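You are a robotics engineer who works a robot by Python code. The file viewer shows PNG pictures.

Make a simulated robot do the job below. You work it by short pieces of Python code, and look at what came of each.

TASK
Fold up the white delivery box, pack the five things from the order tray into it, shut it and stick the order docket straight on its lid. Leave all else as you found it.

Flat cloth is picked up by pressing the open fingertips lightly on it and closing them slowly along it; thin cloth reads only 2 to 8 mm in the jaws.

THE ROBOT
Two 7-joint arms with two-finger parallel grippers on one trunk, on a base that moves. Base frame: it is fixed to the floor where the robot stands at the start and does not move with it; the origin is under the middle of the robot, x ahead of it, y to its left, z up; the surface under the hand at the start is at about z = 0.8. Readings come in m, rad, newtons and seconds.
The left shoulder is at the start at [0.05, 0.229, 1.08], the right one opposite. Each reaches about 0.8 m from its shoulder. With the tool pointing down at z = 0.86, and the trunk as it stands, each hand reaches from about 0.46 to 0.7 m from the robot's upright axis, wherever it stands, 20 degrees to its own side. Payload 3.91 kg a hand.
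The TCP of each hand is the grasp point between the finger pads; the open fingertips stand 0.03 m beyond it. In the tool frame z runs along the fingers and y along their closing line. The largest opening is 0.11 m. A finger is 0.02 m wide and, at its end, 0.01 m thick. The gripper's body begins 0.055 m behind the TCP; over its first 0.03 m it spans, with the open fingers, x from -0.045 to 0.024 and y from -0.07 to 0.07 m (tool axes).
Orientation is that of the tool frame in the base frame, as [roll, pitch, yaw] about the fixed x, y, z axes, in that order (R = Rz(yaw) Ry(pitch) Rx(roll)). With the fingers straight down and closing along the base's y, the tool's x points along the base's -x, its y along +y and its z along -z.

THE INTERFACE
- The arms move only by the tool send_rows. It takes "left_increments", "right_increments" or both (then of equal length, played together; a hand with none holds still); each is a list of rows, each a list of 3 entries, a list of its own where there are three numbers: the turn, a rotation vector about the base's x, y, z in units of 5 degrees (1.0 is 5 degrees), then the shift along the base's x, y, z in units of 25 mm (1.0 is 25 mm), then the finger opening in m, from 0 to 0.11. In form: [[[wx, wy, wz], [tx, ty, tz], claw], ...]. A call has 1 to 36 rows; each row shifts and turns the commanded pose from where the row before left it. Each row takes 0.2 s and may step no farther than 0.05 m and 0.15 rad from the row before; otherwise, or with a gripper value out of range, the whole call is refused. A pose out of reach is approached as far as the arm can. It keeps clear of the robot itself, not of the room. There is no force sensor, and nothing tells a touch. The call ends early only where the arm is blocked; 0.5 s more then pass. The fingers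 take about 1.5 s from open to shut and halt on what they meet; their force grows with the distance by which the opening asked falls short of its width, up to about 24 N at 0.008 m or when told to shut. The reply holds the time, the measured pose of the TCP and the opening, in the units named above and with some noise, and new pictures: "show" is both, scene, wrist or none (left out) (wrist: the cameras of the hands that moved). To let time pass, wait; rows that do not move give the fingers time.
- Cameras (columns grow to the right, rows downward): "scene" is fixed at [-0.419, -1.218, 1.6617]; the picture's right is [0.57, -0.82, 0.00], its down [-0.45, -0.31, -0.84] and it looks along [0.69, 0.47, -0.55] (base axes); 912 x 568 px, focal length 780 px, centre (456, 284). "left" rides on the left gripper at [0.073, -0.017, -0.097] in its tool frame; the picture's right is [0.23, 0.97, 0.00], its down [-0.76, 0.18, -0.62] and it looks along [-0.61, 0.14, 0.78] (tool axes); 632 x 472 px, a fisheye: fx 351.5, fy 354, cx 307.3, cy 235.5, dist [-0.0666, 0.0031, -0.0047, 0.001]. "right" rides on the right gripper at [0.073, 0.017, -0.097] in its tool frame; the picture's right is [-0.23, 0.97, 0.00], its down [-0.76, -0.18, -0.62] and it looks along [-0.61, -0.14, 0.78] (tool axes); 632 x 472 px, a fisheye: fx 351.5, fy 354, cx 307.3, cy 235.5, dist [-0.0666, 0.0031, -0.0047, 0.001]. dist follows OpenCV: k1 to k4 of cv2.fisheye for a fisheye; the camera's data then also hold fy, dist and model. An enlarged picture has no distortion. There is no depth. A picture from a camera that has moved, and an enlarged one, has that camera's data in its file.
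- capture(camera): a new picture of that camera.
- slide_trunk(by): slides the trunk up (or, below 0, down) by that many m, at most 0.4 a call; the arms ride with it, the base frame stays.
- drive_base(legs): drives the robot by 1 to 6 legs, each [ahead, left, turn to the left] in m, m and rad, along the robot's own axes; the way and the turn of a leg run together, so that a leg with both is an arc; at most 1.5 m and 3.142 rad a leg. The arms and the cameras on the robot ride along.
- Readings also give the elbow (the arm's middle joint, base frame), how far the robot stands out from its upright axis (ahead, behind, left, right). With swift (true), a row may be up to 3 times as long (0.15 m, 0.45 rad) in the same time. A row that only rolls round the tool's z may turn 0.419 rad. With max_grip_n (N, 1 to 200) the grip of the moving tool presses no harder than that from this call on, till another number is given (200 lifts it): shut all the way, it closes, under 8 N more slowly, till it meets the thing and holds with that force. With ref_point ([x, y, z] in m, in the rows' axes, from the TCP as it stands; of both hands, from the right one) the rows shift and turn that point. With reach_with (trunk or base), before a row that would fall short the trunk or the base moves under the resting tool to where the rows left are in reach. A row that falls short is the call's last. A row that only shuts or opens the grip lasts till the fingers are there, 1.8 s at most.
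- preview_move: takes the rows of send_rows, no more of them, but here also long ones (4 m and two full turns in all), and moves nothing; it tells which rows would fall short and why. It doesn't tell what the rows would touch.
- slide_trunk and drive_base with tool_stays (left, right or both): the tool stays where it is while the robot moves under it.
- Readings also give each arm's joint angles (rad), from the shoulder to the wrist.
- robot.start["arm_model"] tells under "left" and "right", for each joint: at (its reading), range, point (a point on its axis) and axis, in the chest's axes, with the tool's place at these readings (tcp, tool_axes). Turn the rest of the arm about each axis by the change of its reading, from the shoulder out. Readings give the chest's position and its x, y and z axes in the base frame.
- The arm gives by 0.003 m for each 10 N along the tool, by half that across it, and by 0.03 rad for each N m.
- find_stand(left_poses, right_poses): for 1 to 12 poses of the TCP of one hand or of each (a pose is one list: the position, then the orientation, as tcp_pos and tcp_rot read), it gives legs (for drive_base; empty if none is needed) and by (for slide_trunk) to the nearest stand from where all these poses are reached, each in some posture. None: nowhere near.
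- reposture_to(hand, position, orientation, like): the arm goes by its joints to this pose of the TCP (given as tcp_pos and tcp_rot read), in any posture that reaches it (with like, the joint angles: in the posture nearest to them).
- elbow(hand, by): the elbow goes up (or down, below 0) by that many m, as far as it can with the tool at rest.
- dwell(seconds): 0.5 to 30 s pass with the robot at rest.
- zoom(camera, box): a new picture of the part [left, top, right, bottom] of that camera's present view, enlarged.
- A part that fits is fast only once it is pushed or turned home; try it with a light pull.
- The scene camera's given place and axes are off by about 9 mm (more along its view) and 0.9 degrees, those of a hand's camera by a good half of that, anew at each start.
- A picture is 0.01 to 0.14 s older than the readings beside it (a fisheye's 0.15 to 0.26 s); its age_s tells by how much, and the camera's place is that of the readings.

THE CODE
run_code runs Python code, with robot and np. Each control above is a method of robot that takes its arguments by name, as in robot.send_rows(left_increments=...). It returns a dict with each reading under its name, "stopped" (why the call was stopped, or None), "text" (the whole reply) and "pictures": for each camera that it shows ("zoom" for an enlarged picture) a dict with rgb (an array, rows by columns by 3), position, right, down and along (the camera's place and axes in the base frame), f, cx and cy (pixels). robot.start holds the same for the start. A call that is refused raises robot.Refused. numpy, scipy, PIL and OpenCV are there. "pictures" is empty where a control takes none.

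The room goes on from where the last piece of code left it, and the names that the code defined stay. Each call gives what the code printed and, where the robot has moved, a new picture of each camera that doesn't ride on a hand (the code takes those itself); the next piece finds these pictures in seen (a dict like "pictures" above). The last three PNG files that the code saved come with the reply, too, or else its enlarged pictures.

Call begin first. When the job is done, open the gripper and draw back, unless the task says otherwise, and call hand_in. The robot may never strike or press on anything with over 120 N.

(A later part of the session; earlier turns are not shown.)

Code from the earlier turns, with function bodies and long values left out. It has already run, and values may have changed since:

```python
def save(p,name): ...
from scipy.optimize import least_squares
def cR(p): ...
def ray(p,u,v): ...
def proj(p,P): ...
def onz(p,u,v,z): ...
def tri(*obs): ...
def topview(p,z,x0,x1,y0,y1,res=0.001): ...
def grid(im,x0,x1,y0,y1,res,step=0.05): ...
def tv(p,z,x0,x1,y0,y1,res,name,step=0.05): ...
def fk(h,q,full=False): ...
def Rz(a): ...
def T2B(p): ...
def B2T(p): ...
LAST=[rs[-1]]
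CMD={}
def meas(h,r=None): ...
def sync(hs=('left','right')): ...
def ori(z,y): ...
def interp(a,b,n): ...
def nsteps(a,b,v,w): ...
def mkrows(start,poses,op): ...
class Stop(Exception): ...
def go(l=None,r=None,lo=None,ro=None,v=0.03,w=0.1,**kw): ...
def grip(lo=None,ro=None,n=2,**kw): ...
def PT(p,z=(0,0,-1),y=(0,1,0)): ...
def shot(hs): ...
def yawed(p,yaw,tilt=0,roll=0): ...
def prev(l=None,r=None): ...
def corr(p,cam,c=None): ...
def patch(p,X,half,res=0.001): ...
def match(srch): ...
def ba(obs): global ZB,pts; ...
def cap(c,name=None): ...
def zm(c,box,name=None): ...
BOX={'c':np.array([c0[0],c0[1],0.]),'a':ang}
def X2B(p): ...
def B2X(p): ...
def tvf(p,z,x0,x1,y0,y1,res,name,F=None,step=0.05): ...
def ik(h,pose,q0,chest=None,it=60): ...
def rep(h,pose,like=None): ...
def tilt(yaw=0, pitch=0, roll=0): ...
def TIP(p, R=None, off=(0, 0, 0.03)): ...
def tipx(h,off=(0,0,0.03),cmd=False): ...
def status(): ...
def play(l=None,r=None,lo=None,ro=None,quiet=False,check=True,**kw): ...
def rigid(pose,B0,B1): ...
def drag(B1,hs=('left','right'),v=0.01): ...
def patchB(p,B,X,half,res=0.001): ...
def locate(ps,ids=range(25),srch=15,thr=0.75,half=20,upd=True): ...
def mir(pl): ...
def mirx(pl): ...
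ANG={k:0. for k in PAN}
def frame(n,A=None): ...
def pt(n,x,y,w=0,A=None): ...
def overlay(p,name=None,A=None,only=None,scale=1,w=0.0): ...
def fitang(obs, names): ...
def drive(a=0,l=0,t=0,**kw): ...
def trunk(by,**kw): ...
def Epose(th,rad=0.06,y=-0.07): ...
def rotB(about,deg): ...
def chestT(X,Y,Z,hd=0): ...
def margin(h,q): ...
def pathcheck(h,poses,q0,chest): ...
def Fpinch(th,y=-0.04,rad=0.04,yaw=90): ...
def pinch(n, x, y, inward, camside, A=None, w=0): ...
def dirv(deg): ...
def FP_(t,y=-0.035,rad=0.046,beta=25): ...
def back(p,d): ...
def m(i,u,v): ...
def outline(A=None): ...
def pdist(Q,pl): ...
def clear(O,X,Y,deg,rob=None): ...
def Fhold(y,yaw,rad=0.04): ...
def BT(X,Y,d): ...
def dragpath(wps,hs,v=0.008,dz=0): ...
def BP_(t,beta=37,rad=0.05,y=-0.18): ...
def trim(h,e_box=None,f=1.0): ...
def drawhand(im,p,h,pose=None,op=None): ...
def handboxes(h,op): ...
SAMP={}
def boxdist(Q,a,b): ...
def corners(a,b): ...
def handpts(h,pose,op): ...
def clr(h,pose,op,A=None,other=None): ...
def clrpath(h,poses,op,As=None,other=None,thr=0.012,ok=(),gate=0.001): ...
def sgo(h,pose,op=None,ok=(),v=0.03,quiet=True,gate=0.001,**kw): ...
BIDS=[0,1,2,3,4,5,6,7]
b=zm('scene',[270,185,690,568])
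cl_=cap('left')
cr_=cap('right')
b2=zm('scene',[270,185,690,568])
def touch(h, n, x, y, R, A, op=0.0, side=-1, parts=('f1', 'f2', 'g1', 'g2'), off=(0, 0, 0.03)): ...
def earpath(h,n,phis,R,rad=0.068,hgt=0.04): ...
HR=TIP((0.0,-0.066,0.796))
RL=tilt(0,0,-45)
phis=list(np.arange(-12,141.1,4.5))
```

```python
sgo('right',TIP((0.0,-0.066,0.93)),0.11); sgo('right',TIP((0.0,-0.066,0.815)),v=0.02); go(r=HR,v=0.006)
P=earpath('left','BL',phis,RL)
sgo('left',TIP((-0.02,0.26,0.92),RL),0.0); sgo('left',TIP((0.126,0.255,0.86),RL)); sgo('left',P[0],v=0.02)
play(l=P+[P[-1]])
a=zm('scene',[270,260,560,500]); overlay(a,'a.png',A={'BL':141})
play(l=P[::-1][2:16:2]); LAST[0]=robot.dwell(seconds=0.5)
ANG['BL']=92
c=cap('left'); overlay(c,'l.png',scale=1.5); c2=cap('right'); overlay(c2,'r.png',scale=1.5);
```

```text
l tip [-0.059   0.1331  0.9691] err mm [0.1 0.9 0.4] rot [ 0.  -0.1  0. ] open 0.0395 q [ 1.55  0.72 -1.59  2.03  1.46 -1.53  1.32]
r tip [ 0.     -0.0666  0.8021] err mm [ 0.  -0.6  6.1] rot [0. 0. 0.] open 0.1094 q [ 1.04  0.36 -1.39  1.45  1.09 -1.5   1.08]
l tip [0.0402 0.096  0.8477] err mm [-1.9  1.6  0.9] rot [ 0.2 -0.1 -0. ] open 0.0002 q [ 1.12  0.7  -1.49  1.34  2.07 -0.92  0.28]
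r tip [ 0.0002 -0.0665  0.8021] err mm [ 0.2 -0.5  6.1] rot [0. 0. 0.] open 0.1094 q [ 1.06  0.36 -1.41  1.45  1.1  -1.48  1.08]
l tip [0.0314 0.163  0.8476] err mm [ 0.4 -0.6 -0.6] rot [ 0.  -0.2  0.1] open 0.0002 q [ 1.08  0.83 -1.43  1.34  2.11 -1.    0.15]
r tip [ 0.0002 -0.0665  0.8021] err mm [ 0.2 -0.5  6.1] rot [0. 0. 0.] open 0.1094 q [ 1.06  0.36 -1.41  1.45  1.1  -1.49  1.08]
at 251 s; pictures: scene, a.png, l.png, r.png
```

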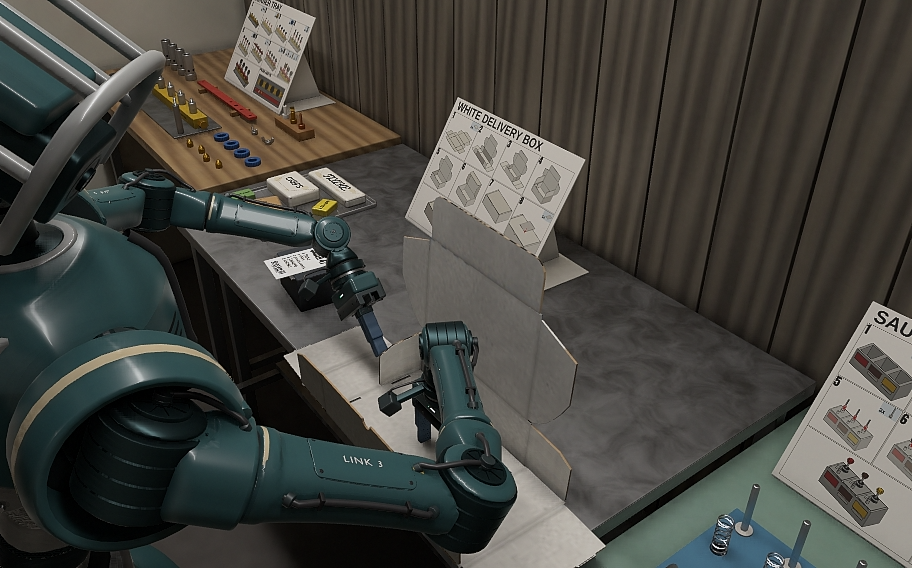

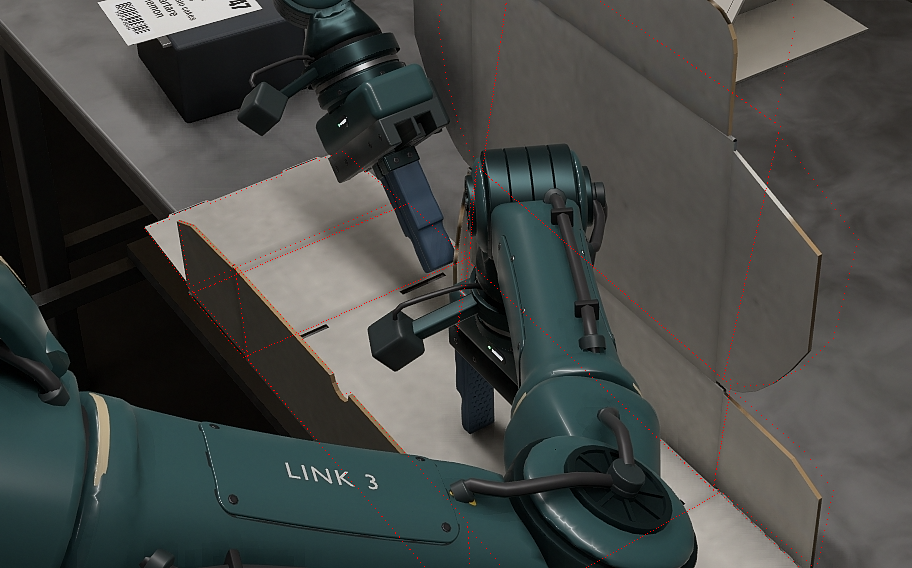

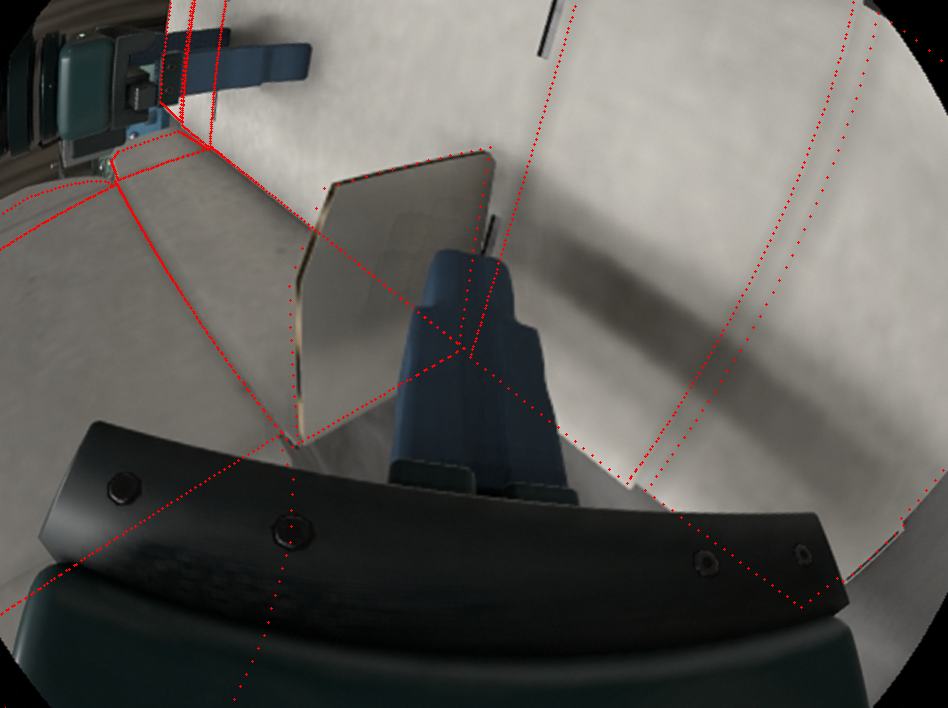

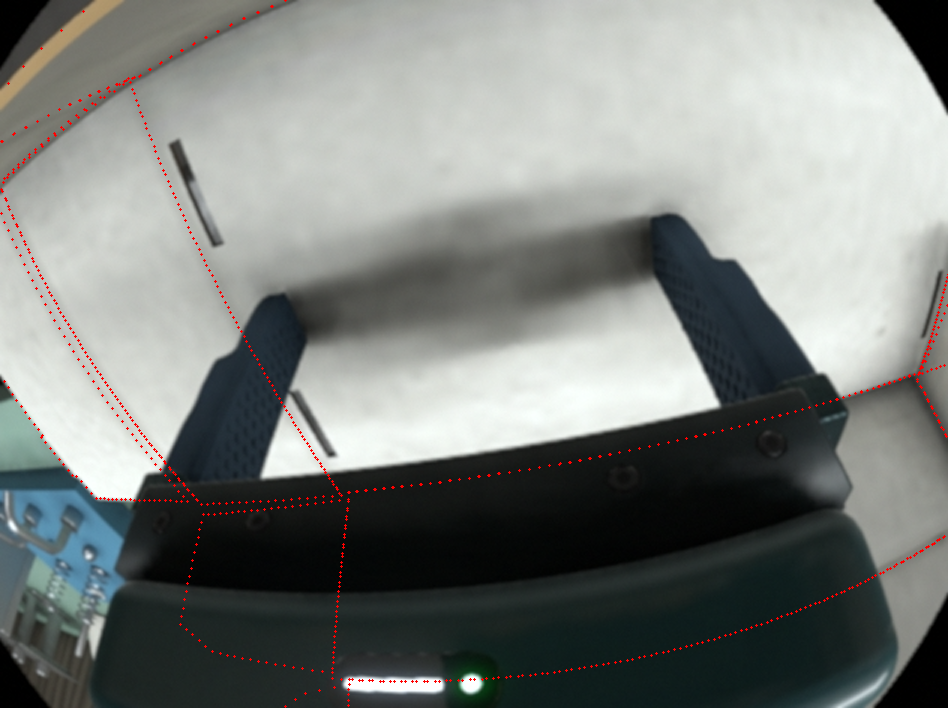

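```python
ANG.update(B=85,lid=0,BL=91.5)
P=earpath('left','FL',phis,RL)
sgo('left',TIP((0.02,0.255,0.86),RL)); sgo('left',TIP((-0.125,0.255,0.86),RL)); sgo('left',P[0],v=0.02)
play(l=P+[P[-1]])
play(l=P[::-1][2:16:2],quiet=True)
ANG['FL']=92
sgo('left',TIP((-0.01,0.19,0.92),tilt(0,0,-15))); LAST[0]=robot.dwell(seconds=0.5)
c=cap('left'); overlay(c,'l.png',scale=1.5); a=zm('scene',[270,260,560,500]); overlay(a,'a.png');
```

```text
l tip [-0.0373  0.0964  0.8429] err mm [0.3 1.6 0.6] rot [ 0.1 -0.2  0.2] open 0.0002 q [ 1.07  0.88 -1.54  1.69  1.93 -0.76  0.44]
r tip [ 0.003  -0.0655  0.8026] err mm [2.9 0.5 6.6] rot [ 0.  -0.2 -0.3] open 0.1094 q [ 1.06  0.36 -1.41  1.45  1.1  -1.48  1.09]
at 267 s; pictures: scene, l.png, a.png
```

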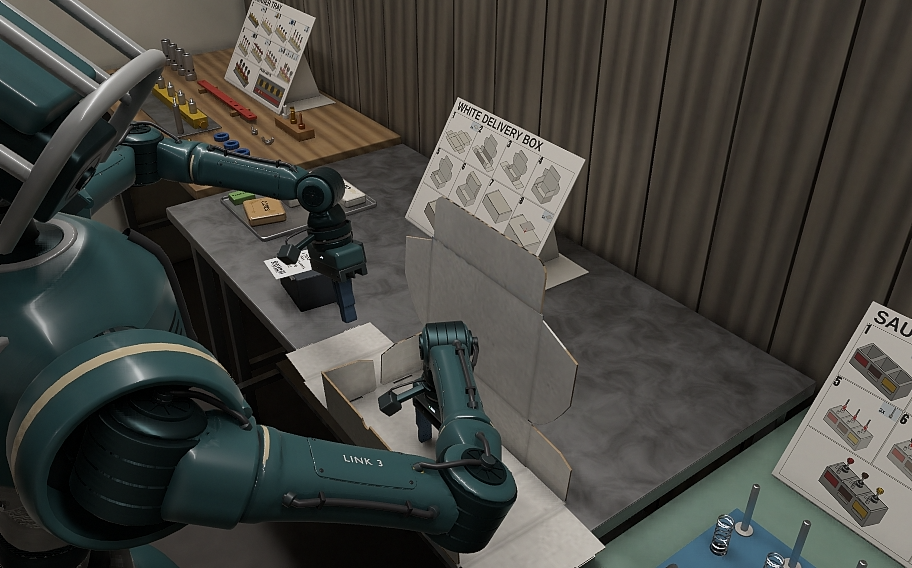

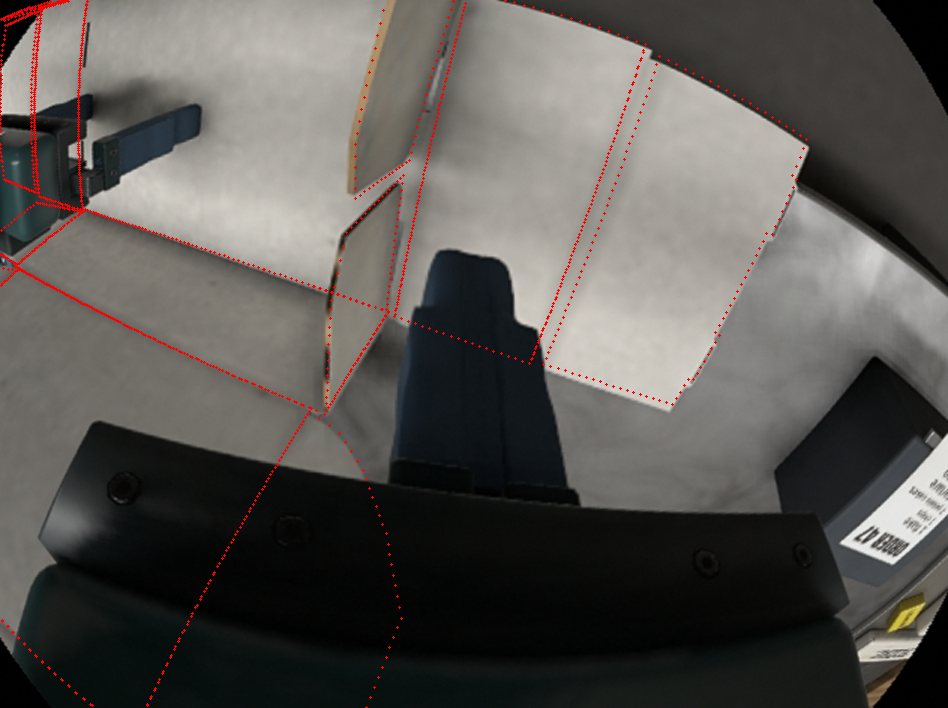

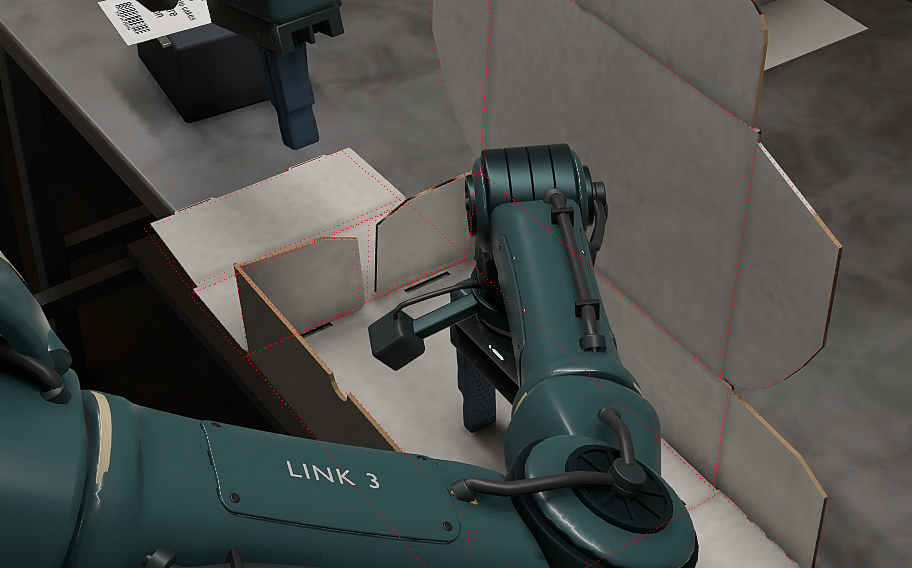

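```python
def fitall(obs,names,pose=True):
    B0=dict(BOX)
    def f(x):
        A=dict(zip(names,x[3:])); c=B0['c']+Rz(B0['a'])@np.r_[x[:2]*0.001,0]; R=Rz(B0['a']+np.radians(x[2]))
        return np.concatenate([proj(o[0],c+R@pt(o[3],o[4],o[5],o[6] if len(o)>6 else 0,A))[0]-o[1:3] for o in obs]+[x[:3]*(0.05 if pose else 100)])
    s=least_squares(f,[0,0,0]+[ANG[n] for n in names],loss='soft_l1'); x=s.x
    BOX['c']=B0['c']+Rz(B0['a'])@np.r_[x[:2]*0.001,0]; BOX['a']=B0['a']+np.radians(x[2]); ANG.update(zip(names,map(float,x[3:])))
    print('shift',x[:3].round(1),dict(zip(names,map(float,x[3:].round(1)))),'res',s.fun[:-3].round(1))
c2=cap('right')
fitall([(c,808/1.5,147/1.5,'IL',-0.0853,0.314),(c,671/1.5,410/1.5,'IL',0.0853,0.314),(c,651/1.5,51/1.5,'SL',-0.092,0.2255),(a,152,223,'IL',-0.0853,0.314),(a,348,149,'IL',0.0853,0.314),
 (c2,196/1.5,192/1.5,'base',-0.0485,-0.137),(c,351/1.5,191/1.5,'FL',-0.156,0.227),(c,343/1.5,233/1.5,'BL',0.156,0.227),(a,357,238,'FL',-0.156,0.227),(a,376,225,'BL',0.156,0.227),(a,236,265,'F',-0.175,0.139),(a,841,246,'WR',0.32,-0.2055),(a,826,496,'BR',0.156,-0.227)],['FL','BL','F','B','lid'])
def sidelift(h,s,ths):
    n='SL' if s>0 else 'SR'; out=[]
    for t in ths:
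        k=np.clip((t-20)/70,0,1); out.append(touch(h,n,-0.068+0.035*k,s*0.213,tilt(0,85-25*k),{n:t}))
    return out
ths=list(np.arange(0,90.1,3.75)); P1=sidelift('left',1,ths)
p0=(P1[0][0]+[0,0,-0.012],P1[0][1]); pre=back(p0,0.06)
clrpath('left',[pre,p0]+P1,0,[{'SL':t} for t in [0,0]+ths],other=('right',CMD['right'],0.11),gate=None,thr=0.02)
print(pathcheck('left',[pre,p0]+P1[::3],np.array(LAST[0]['left_joint angles']),None))
```

```text
shift [ 0.5  1.4 -0.8] {'FL': 93.8, 'BL': 93.4, 'F': 88.6, 'B': 85.6, 'lid': -2.3} res [-0.7  1.7 -1.7 -0.2 -1.9  1.2 -3.5  1.5 -1.4 -0.2 -3.2 -5.9 -0.4  6.8 -0.3  0.4  0.1 -0.1 -4.1  1.1 -1.2 -4.  -0.2 -0.6  1.1 -3. ]
left clear: g-IL -3@21, g-TL -3@20, g-SL 0@18, f-SL 1@2, f-TL 2@2, bump-IL 3@26, f-IL 5@24, g-FL 6@26, rail-IL 6@26, g-F 7@26, hand-table 8@3, f-FL 12@26
(np.float64(0.0), np.float64(0.28), (10, 4), array([ 0.05,  0.66, -0.78,  2.23, -0.39, -1.14,  1.08]))
at 267 s; pictures: none, as the robot has not moved
```

```python
def sidelift(h,s,ths):
    n='SL' if s>0 else 'SR'; out=[]
    for t in ths:
        k=np.clip((t-20)/70,0,1); out.append(touch(h,n,-0.068+0.018*k,s*0.208,tilt(0,85-13*k),{n:t}))
    return out
P1=sidelift('left',1,ths)
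p0=(P1[0][0]+[0,0,-0.012],P1[0][1]); pre=back(p0,0.05)
sgo('left',TIP((-0.11,0.23,0.90),tilt(0,50)))
sgo('left',(pre[0]+[0,0,0.05],pre[1])); sgo('left',pre,v=0.02); sgo('left',p0,v=0.012,quiet=False)
play(l=P1[:13])
a=zm('scene',[250,240,560,500]); overlay(a,'a.png',A={'SL':45});
```

```text
PREVIEW (chunk 0): left hand would fall short: row 9, 10 (row 9: joint 4 at its end (1 is at the shoulder); short by 0.006 m and 0.035 rad; the last pose is in reach with the trunk moved by 0.05 m; with reach_with the robot looks for a place from which the rows are in reach)
Traceback (most recent call last):
  File "code55", line 9, in <module>
    sgo('left',TIP((-0.11,0.23,0.90),tilt(0,50)))
    ~~~^^^^^^^^^^^^^^^^^^^^^^^^^^^^^^^^^^^^^^^^^^
  File "code47", line 16, in sgo
    return go(**{h[0]:pose,h[0]+'o':op},v=v,quiet=quiet,**kw)
  File "code7", line 58, in go
    return play(interp(CMD['left'],l,n) if l is not None else None,interp(CMD['right'],r,n) if r is not None else None,lo,ro,**kw)
  File "code16", line 18, in play
    print('PREVIEW (chunk %d):'%s,pv['text']); raise Stop()
                                               ^^^^^^^^^^^^
Stop
at 267 s; pictures: scene
```

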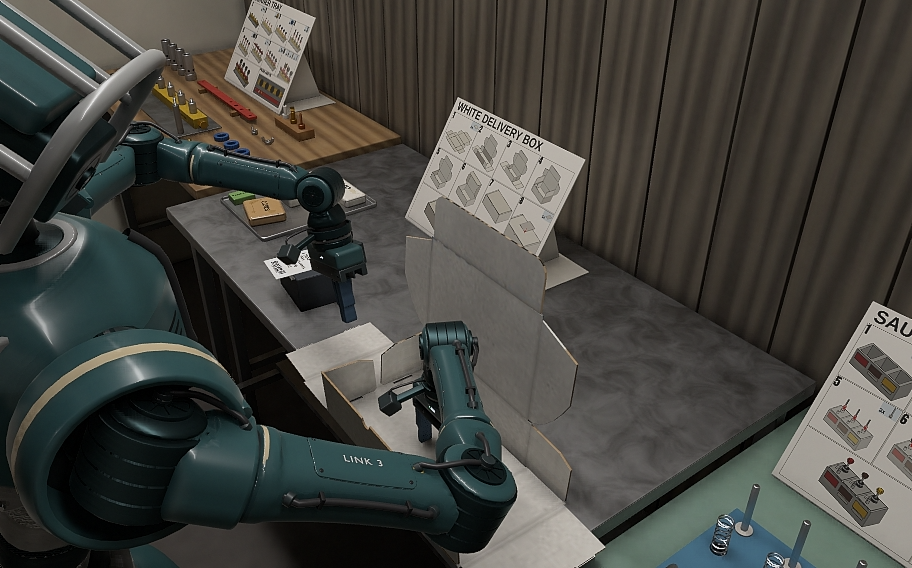

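```python
sgo('left',TIP((-0.09,0.23,0.85),tilt(0,45)))
sgo('left',(pre[0]+[0,0,0.04],pre[1])); sgo('left',pre,v=0.02); sgo('left',p0,v=0.012,quiet=False)
play(l=P1[:13])
a=zm('scene',[250,240,560,500]); overlay(a,'a.png',A={'SL':45});
```

```text
l tip [-0.0675  0.208   0.7765] err mm [ 0.5 -0.   1.7] rot [-0.1  0.   0.1] open 0.0002 q [ 0.62  0.79 -1.96  1.75 -1.09 -1.49  2.26]
r tip [ 0.0034 -0.0668  0.8026] err mm [2.9 0.5 6.6] rot [ 0.  -0.2 -0.3] open 0.1094 q [ 1.07  0.36 -1.4   1.46  1.1  -1.5   1.1 ]
l tip [-0.0623  0.2075  0.8298] err mm [-0.8  1.8 -0.7] rot [ 0.  -0.1 -0.2] open 0.0002 q [ 0.72  0.92 -1.93  2.02 -0.97 -1.43  2.1 ]
r tip [ 0.0032 -0.0664  0.804 ] err mm [2.7 0.9 8. ] rot [ 0.2 -0.2 -0.9] open 0.1094 q [ 1.07  0.36 -1.4   1.46  1.1  -1.49  1.1 ]
at 277 s; pictures: scene, a.png
```

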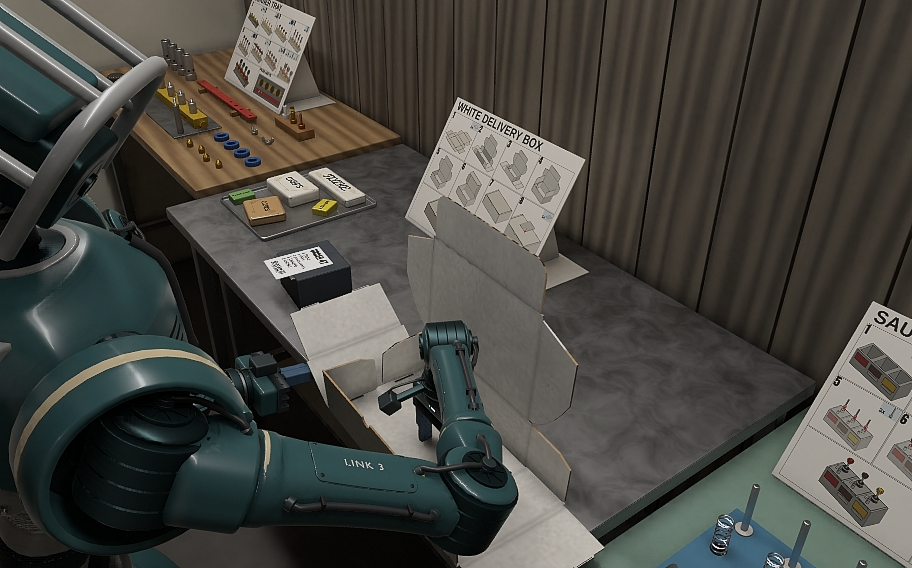

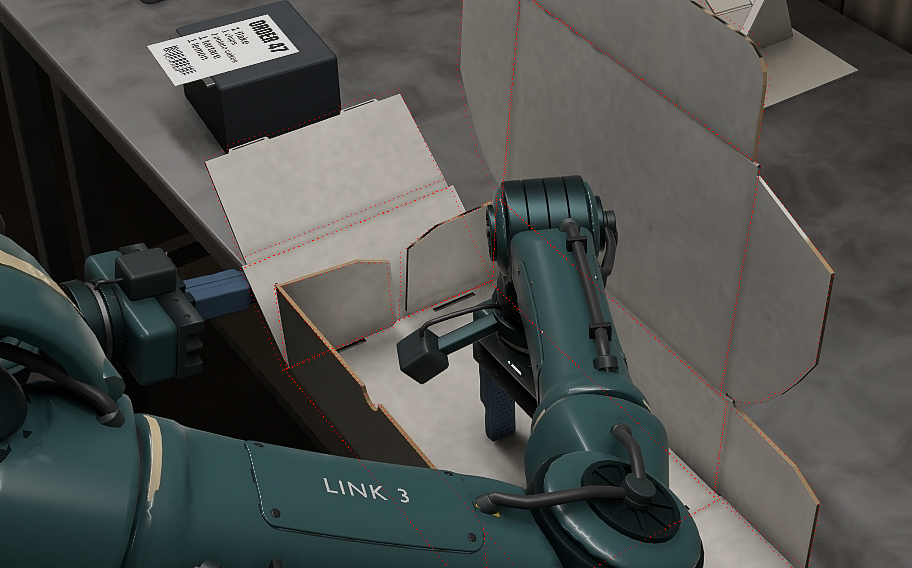

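```python
go(r=(CMD['right'][0]+[0,0,-0.004],CMD['right'][1]),v=0.003)
play(l=P1[13:]+[P1[-1]])
a=zm('scene',[250,240,560,500]); overlay(a,'a.png',A={'SL':90})
play(l=P1[::-1][1:14:2],quiet=True)
ANG['SL']=54
go(l=back(CMD['left'],0.06),v=0.02)
b=zm('scene',[250,240,560,500]); overlay(b,'b.png'); c=cap('left'); overlay(c,'l.png',scale=1.5);
```

```text
l tip [-0.0622  0.2074  0.8302] err mm [-0.6  1.7 -0.4] rot [-0.  -0.3 -0.2] open 0.0002 q [ 0.72  0.92 -1.93  2.02 -0.97 -1.43  2.1 ]
r tip [ 0.0032 -0.0663  0.8039] err mm [ 2.7  1.  11.9] rot [ 0.1 -0.2 -0.9] open 0.1094 q [ 1.07  0.36 -1.4   1.45  1.1  -1.5   1.1 ]
l tip [-0.0523  0.1621  0.8648] err mm [-2.3  2.  -1.3] rot [-0.  -0.1  0.1] open 0.0002 q [ 0.81  0.86 -1.85  2.2  -0.66 -1.46  1.86]
r tip [ 0.005  -0.0653  0.8035] err mm [ 4.4  2.1 11.5] rot [ 0.  -0.5 -1.2] open 0.1095 q [ 1.07  0.36 -1.4   1.45  1.1  -1.49  1.11]
l tip [-0.1226  0.2079  0.8366] err mm [-0.8  0.8  0.4] rot [-0.  -0.2 -0.1] open 0.0002 q [ 0.62  0.96 -2.    2.12 -1.11 -1.56  2.08]
r tip [ 0.0049 -0.0654  0.8034] err mm [ 4.3  2.  11.4] rot [-0.  -0.5 -1.1] open 0.1095 q [ 1.07  0.36 -1.4   1.45  1.1  -1.5   1.11]
at 283 s; pictures: scene, a.png, b.png, l.png
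```

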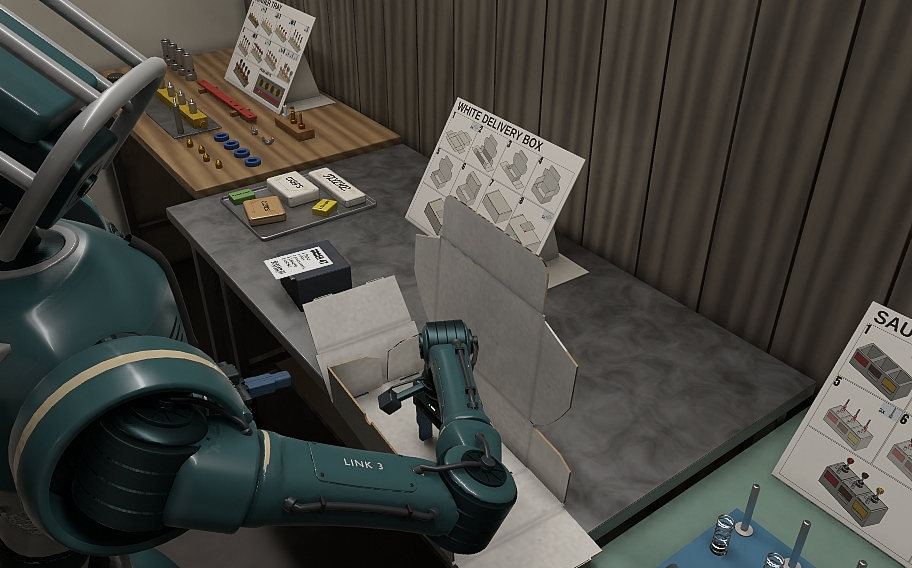

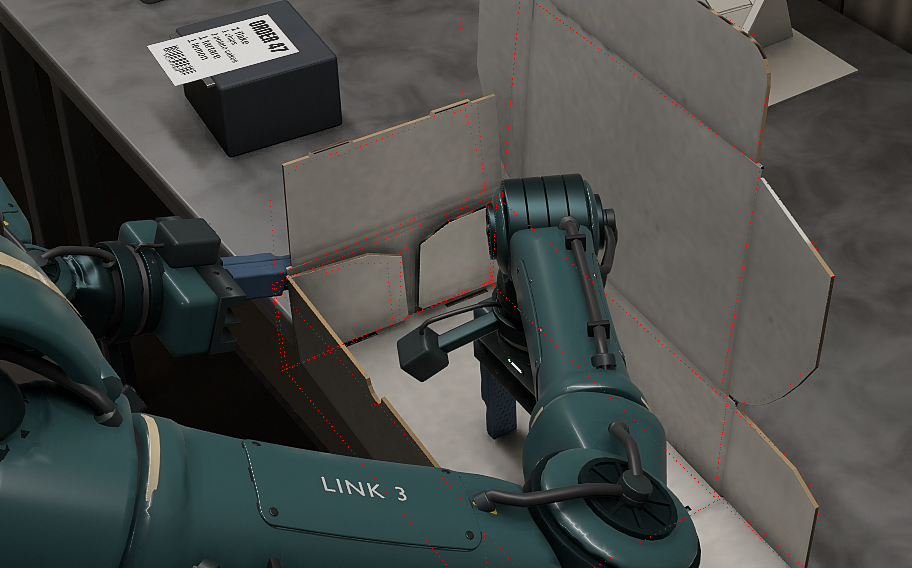

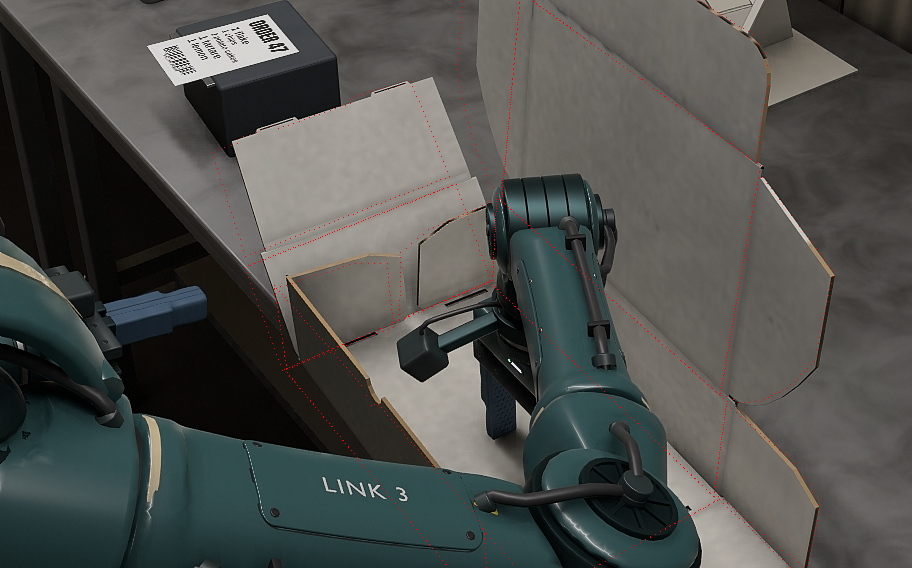

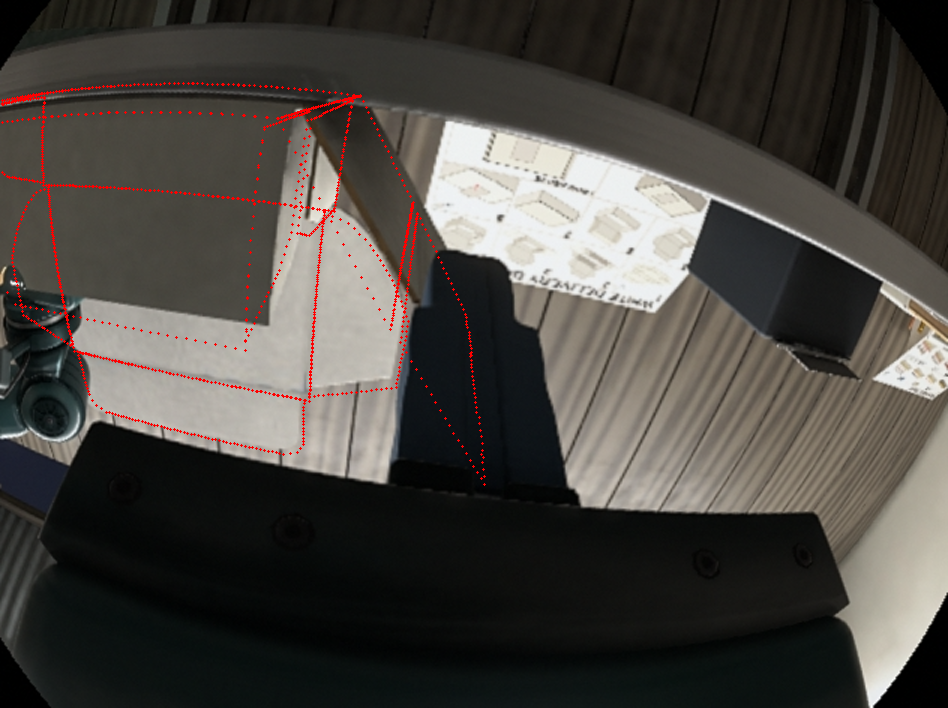

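```python
go(r=(CMD['right'][0]+[0,0,0.025],CMD['right'][1]),v=0.008,quiet=True)
rotB((0.0,-0.05,0),-3.5)
sgo('left',TIP((-0.11,0.31,0.85),tilt(0,45)))
sgo('left',TIP((-0.04,0.31,0.90),tilt(0,10,-20)))
sgo('left',TIP((-0.04,0.28,0.98),tilt(0,0,-25)))
LAST[0]=robot.dwell(seconds=0.5)
b=zm('scene',[250,240,640,568]); overlay(b,'b.png'); c=cap('left'); overlay(c,'l.png',scale=1.5); c2=cap('right'); overlay(c2,'r.png',scale=1.5);
```

```text
at 291 s; pictures: scene, b.png, l.png, r.png
```

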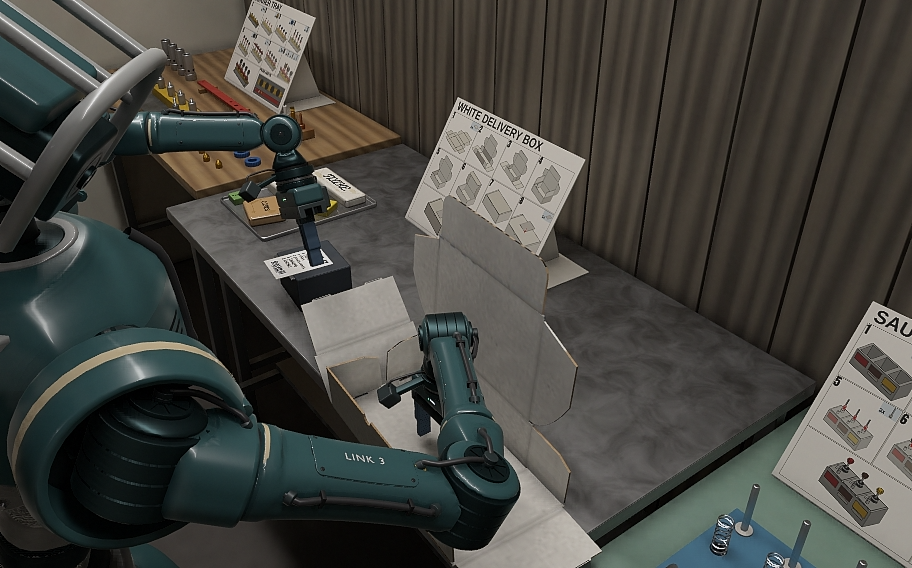

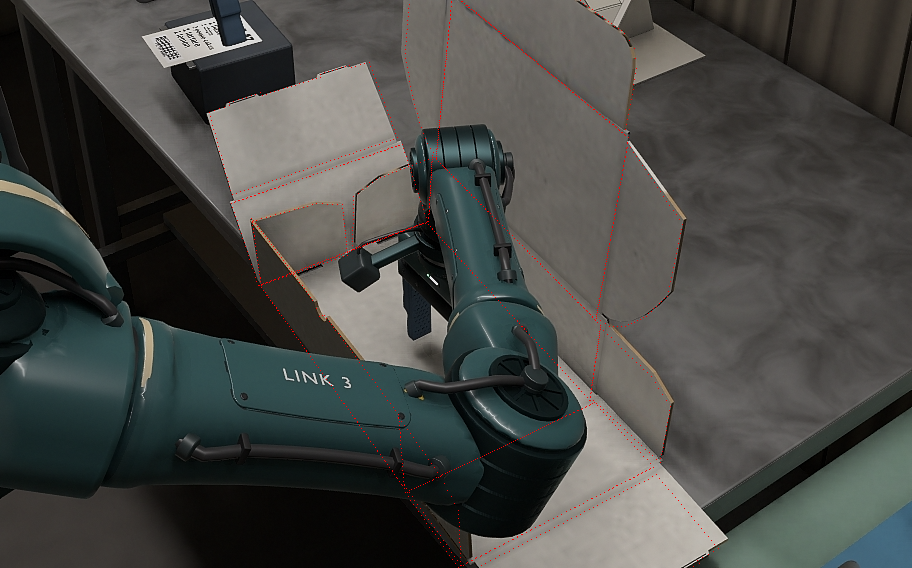

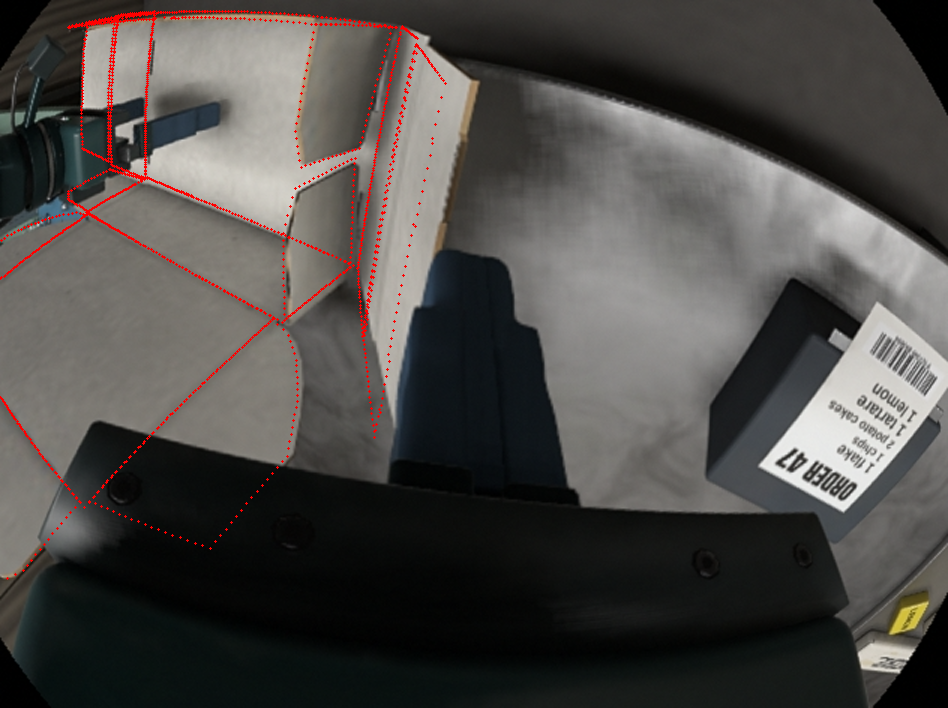

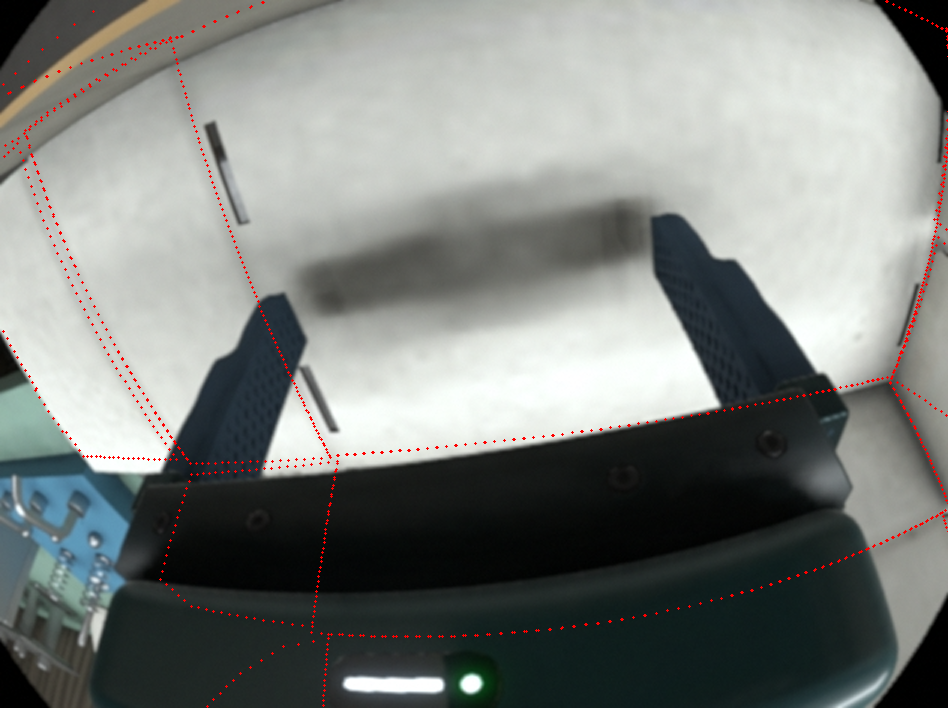

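```python
def S15(p,u,v,*a): return (p,(u+0.5)/1.5-0.5,(v+0.5)/1.5-0.5)+a
fitall([S15(c,475,80,'IL',-0.0853,0.314),S15(c,429,37,'SL',-0.092,0.2255),S15(c,303,166,'FL',-0.156,0.227),S15(c,297,194,'BL',0.156,0.227),S15(c,318,22,'F',-0.175,0.139),
 (b,208,113,'IL',-0.0853,0.314),(b,367,63,'IL',0.0853,0.314),(b,252,221,'F',-0.175,0.139),(b,726,542,'IR',0.0853,-0.314,0.0015),(b,684,220,'WR',0.32,-0.2055),(b,671,401,'BR',0.156,-0.227),(b,342,204,'FL',-0.156,0.227),(b,356,193,'BL',0.156,0.227),
 S15(c2,226,172,'base',-0.0485,-0.137,0.0015),S15(c2,320,399,'base',0.0485,-0.137,0.0015),S15(c2,910,315,'base',0.0485,0.137,0.0015)],['FL','BL','F','B','lid','SL'])
overlay(c,'l.png',scale=1.5); overlay(c2,'r.png',scale=1.5); status()
```

```text
shift [4. 1. 1.] {'FL': 94.1, 'BL': 92.4, 'F': 87.4, 'B': 84.9, 'lid': 0.3, 'SL': 50.3} res [-0.2  4.3 -2.   2.3 -2.6  1.3 -0.4 -0.3 -5.4  0.7 -2.4  0.6 -3.6 -0.6 -0.8 -2.5 -0.3 -3.1 -0.2 -0.8  5.8 -1.7 -0.1 -1.3 -1.9  0.2 -1.3 -1.6 -1.3 -0.5  0.5
 -0.4]
l tip [-0.0394  0.2796  0.9806] err mm [-0.7 -0.2  0.6] rot [-0.  -0.3  0.2] open 0.0002 q [ 1.56  1.16 -1.62  1.67  1.96 -1.34  0.36]
r tip [-0.0028 -0.0695  0.8164] err mm [ 1.1 -1.2 -0.6] rot [-0.2  0.2 -0. ] open 0.1096 q [ 1.07  0.37 -1.39  1.48  1.11 -1.52  1.09]
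at 291 s; pictures: l.png, r.png
```

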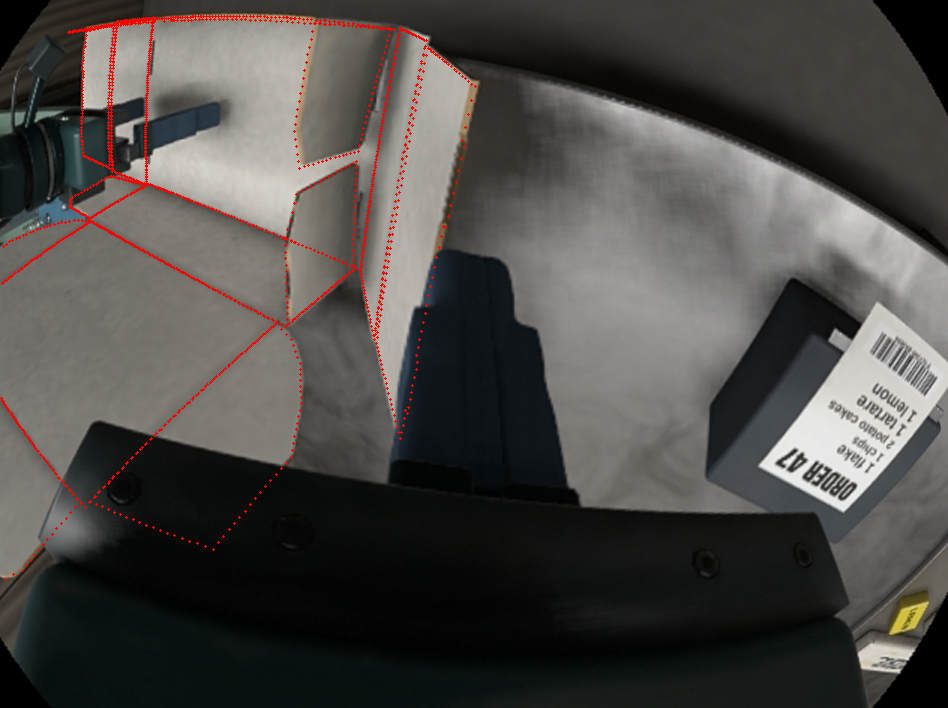

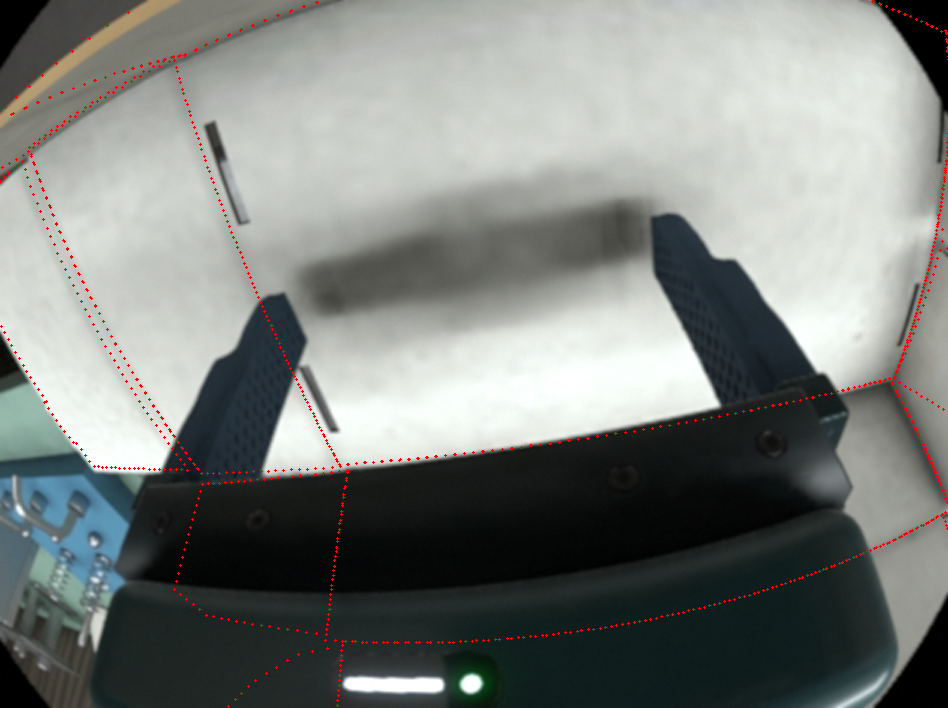

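```python
def rollpose(h,s,S_,rho,r,roll,op,x=0.0,pitch=0):
    k='L' if s>0 else 'R'; A={'S'+k:S_,'T'+k:rho/2,'I'+k:rho/2}; n='I'+k
    R=tilt(0,pitch,-s*roll); Rn,t=frame(n,A); nn=-Rn[:,2]
    fk_='f2' if s>0 else 'f1'; a,b=handboxes(h,op)[fk_]
    tipc=np.array([[0,a[1],0.03],[0,b[1],0.03]]); off=tipc[np.argmin(tipc@R.T@nn)]
    return TIP(pt(n,x,s*(0.233+r),-0.0015,A),R,off),A
def rollAB(h,s,S0,op=0.08):
    seq=[rollpose(h,s,S0-8+(98-S0)*k,24*max(0,(k*(98-S0)-8)/(90-S0)),0.05,46-16*k,op) for k in np.linspace(0,1,14)]
    seq+=[rollpose(h,s,90,24+66*k,0.05+0.005*k,30-20*k,op) for k in np.linspace(0,1,15)[1:]]
    return [p for p,a in seq],[a for p,a in seq]
PA,AA=rollAB('left',1,50)
HR=TIP((0.0,-0.066,0.793))
clrpath('left',PA,0.08,AA,other=('right',HR,0.11),gate=None,thr=0.025)
for p in PA[::3]: print(B2X(p[0]+p[1]@[0,-0.045,0.03]),B2X(p[0]+p[1]@[0,0.04,0.03]))
print(pathcheck('left',PA[::3],np.array(LAST[0]['left_joint angles']),None))
```

```text
left clear: g-IL -6@0, f-IL -1@0, hand-printer 7@0, f-SL 17@27, f-TL 18@27, hand-table 22@0
[0.     0.2516 0.8901] [0.     0.3107 0.829 ]
[-0.      0.2308  0.9098] [-0.      0.2937  0.8526]
[0.     0.2023 0.9264] [0.     0.2687 0.8734]
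[0.     0.1706 0.9354] [-0.      0.2403  0.8867]
[0.     0.138  0.9362] [0.     0.2107 0.8921]
[-0.      0.1191  0.9316] [-0.      0.1947  0.8928]
[0.     0.1079 0.9245] [0.     0.1862 0.8914]
[0.     0.0986 0.9147] [0.     0.1791 0.8876]
[-0.      0.0821  0.9053] [-0.      0.1645  0.8843]
[0.     0.0783 0.8912] [0.     0.162  0.8764]
(np.float64(0.0), np.float64(0.56), (0, 6), array([ 1.27,  0.63, -1.47,  1.6 ,  1.44, -1.36,  0.88]))
at 291 s; pictures: none, as the robot has not moved
```

```python
def rollAB(h,s,S0,op=0.08):
    seq=[rollpose(h,s,S0-6+(96-S0)*k,24*max(0,(k*(96-S0)-6)/(90-S0)),0.052,42-12*k,op) for k in np.linspace(0,1,14)]
    seq+=[rollpose(h,s,90,24+66*k,0.052+0.003*k,30-20*k,op) for k in np.linspace(0,1,15)[1:]]
    return [p for p,a in seq],[a for p,a in seq]
PA,AA=rollAB('left',1,50)
go(r=TIP((0.0,-0.066,0.812)),quiet=True); go(r=HR,v=0.006,quiet=True)
sgo('left',back(PA[0],0.10),0.0); grip(lo=0.08,quiet=True)
sgo('left',PA[0],v=0.015,ok=('g-IL',))
play(l=PA[1:17])
a=zm('scene',[270,220,560,460]); overlay(a,'a.png',A=AA[16])
play(l=PA[17:]+[PA[-1]])
b=zm('scene',[270,220,560,460]); overlay(b,'b.png',A=AA[-1]); c=cap('left'); overlay(c,'l.png',scale=1.5,A=AA[-1]);
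```

```text
l tip [0.0006 0.1576 0.9129] err mm [0.5 3.  1.5] rot [-0.4 -0.1  0.1] open 0.0801 q [ 1.47  0.83 -1.73  1.59  1.89 -1.07  0.56]
r tip [ 0.0005 -0.0665  0.8026] err mm [ 0.6 -0.5  9.6] rot [ 0.   0.1 -0.3] open 0.1094 q [ 1.04  0.34 -1.39  1.42  1.08 -1.48  1.13]
l tip [0.0009 0.1234 0.8847] err mm [0.9 1.  1.3] rot [-0.3  0.1  0.1] open 0.0804 q [ 1.52  0.61 -1.84  1.59  1.65 -1.13  0.87]
r tip [ 0.0006 -0.0665  0.8026] err mm [ 0.6 -0.5  9.6] rot [ 0.  -0.  -0.3] open 0.1094 q [ 1.04  0.34 -1.39  1.42  1.08 -1.48  1.13]
at 304 s; pictures: scene, a.png, b.png, l.png
```

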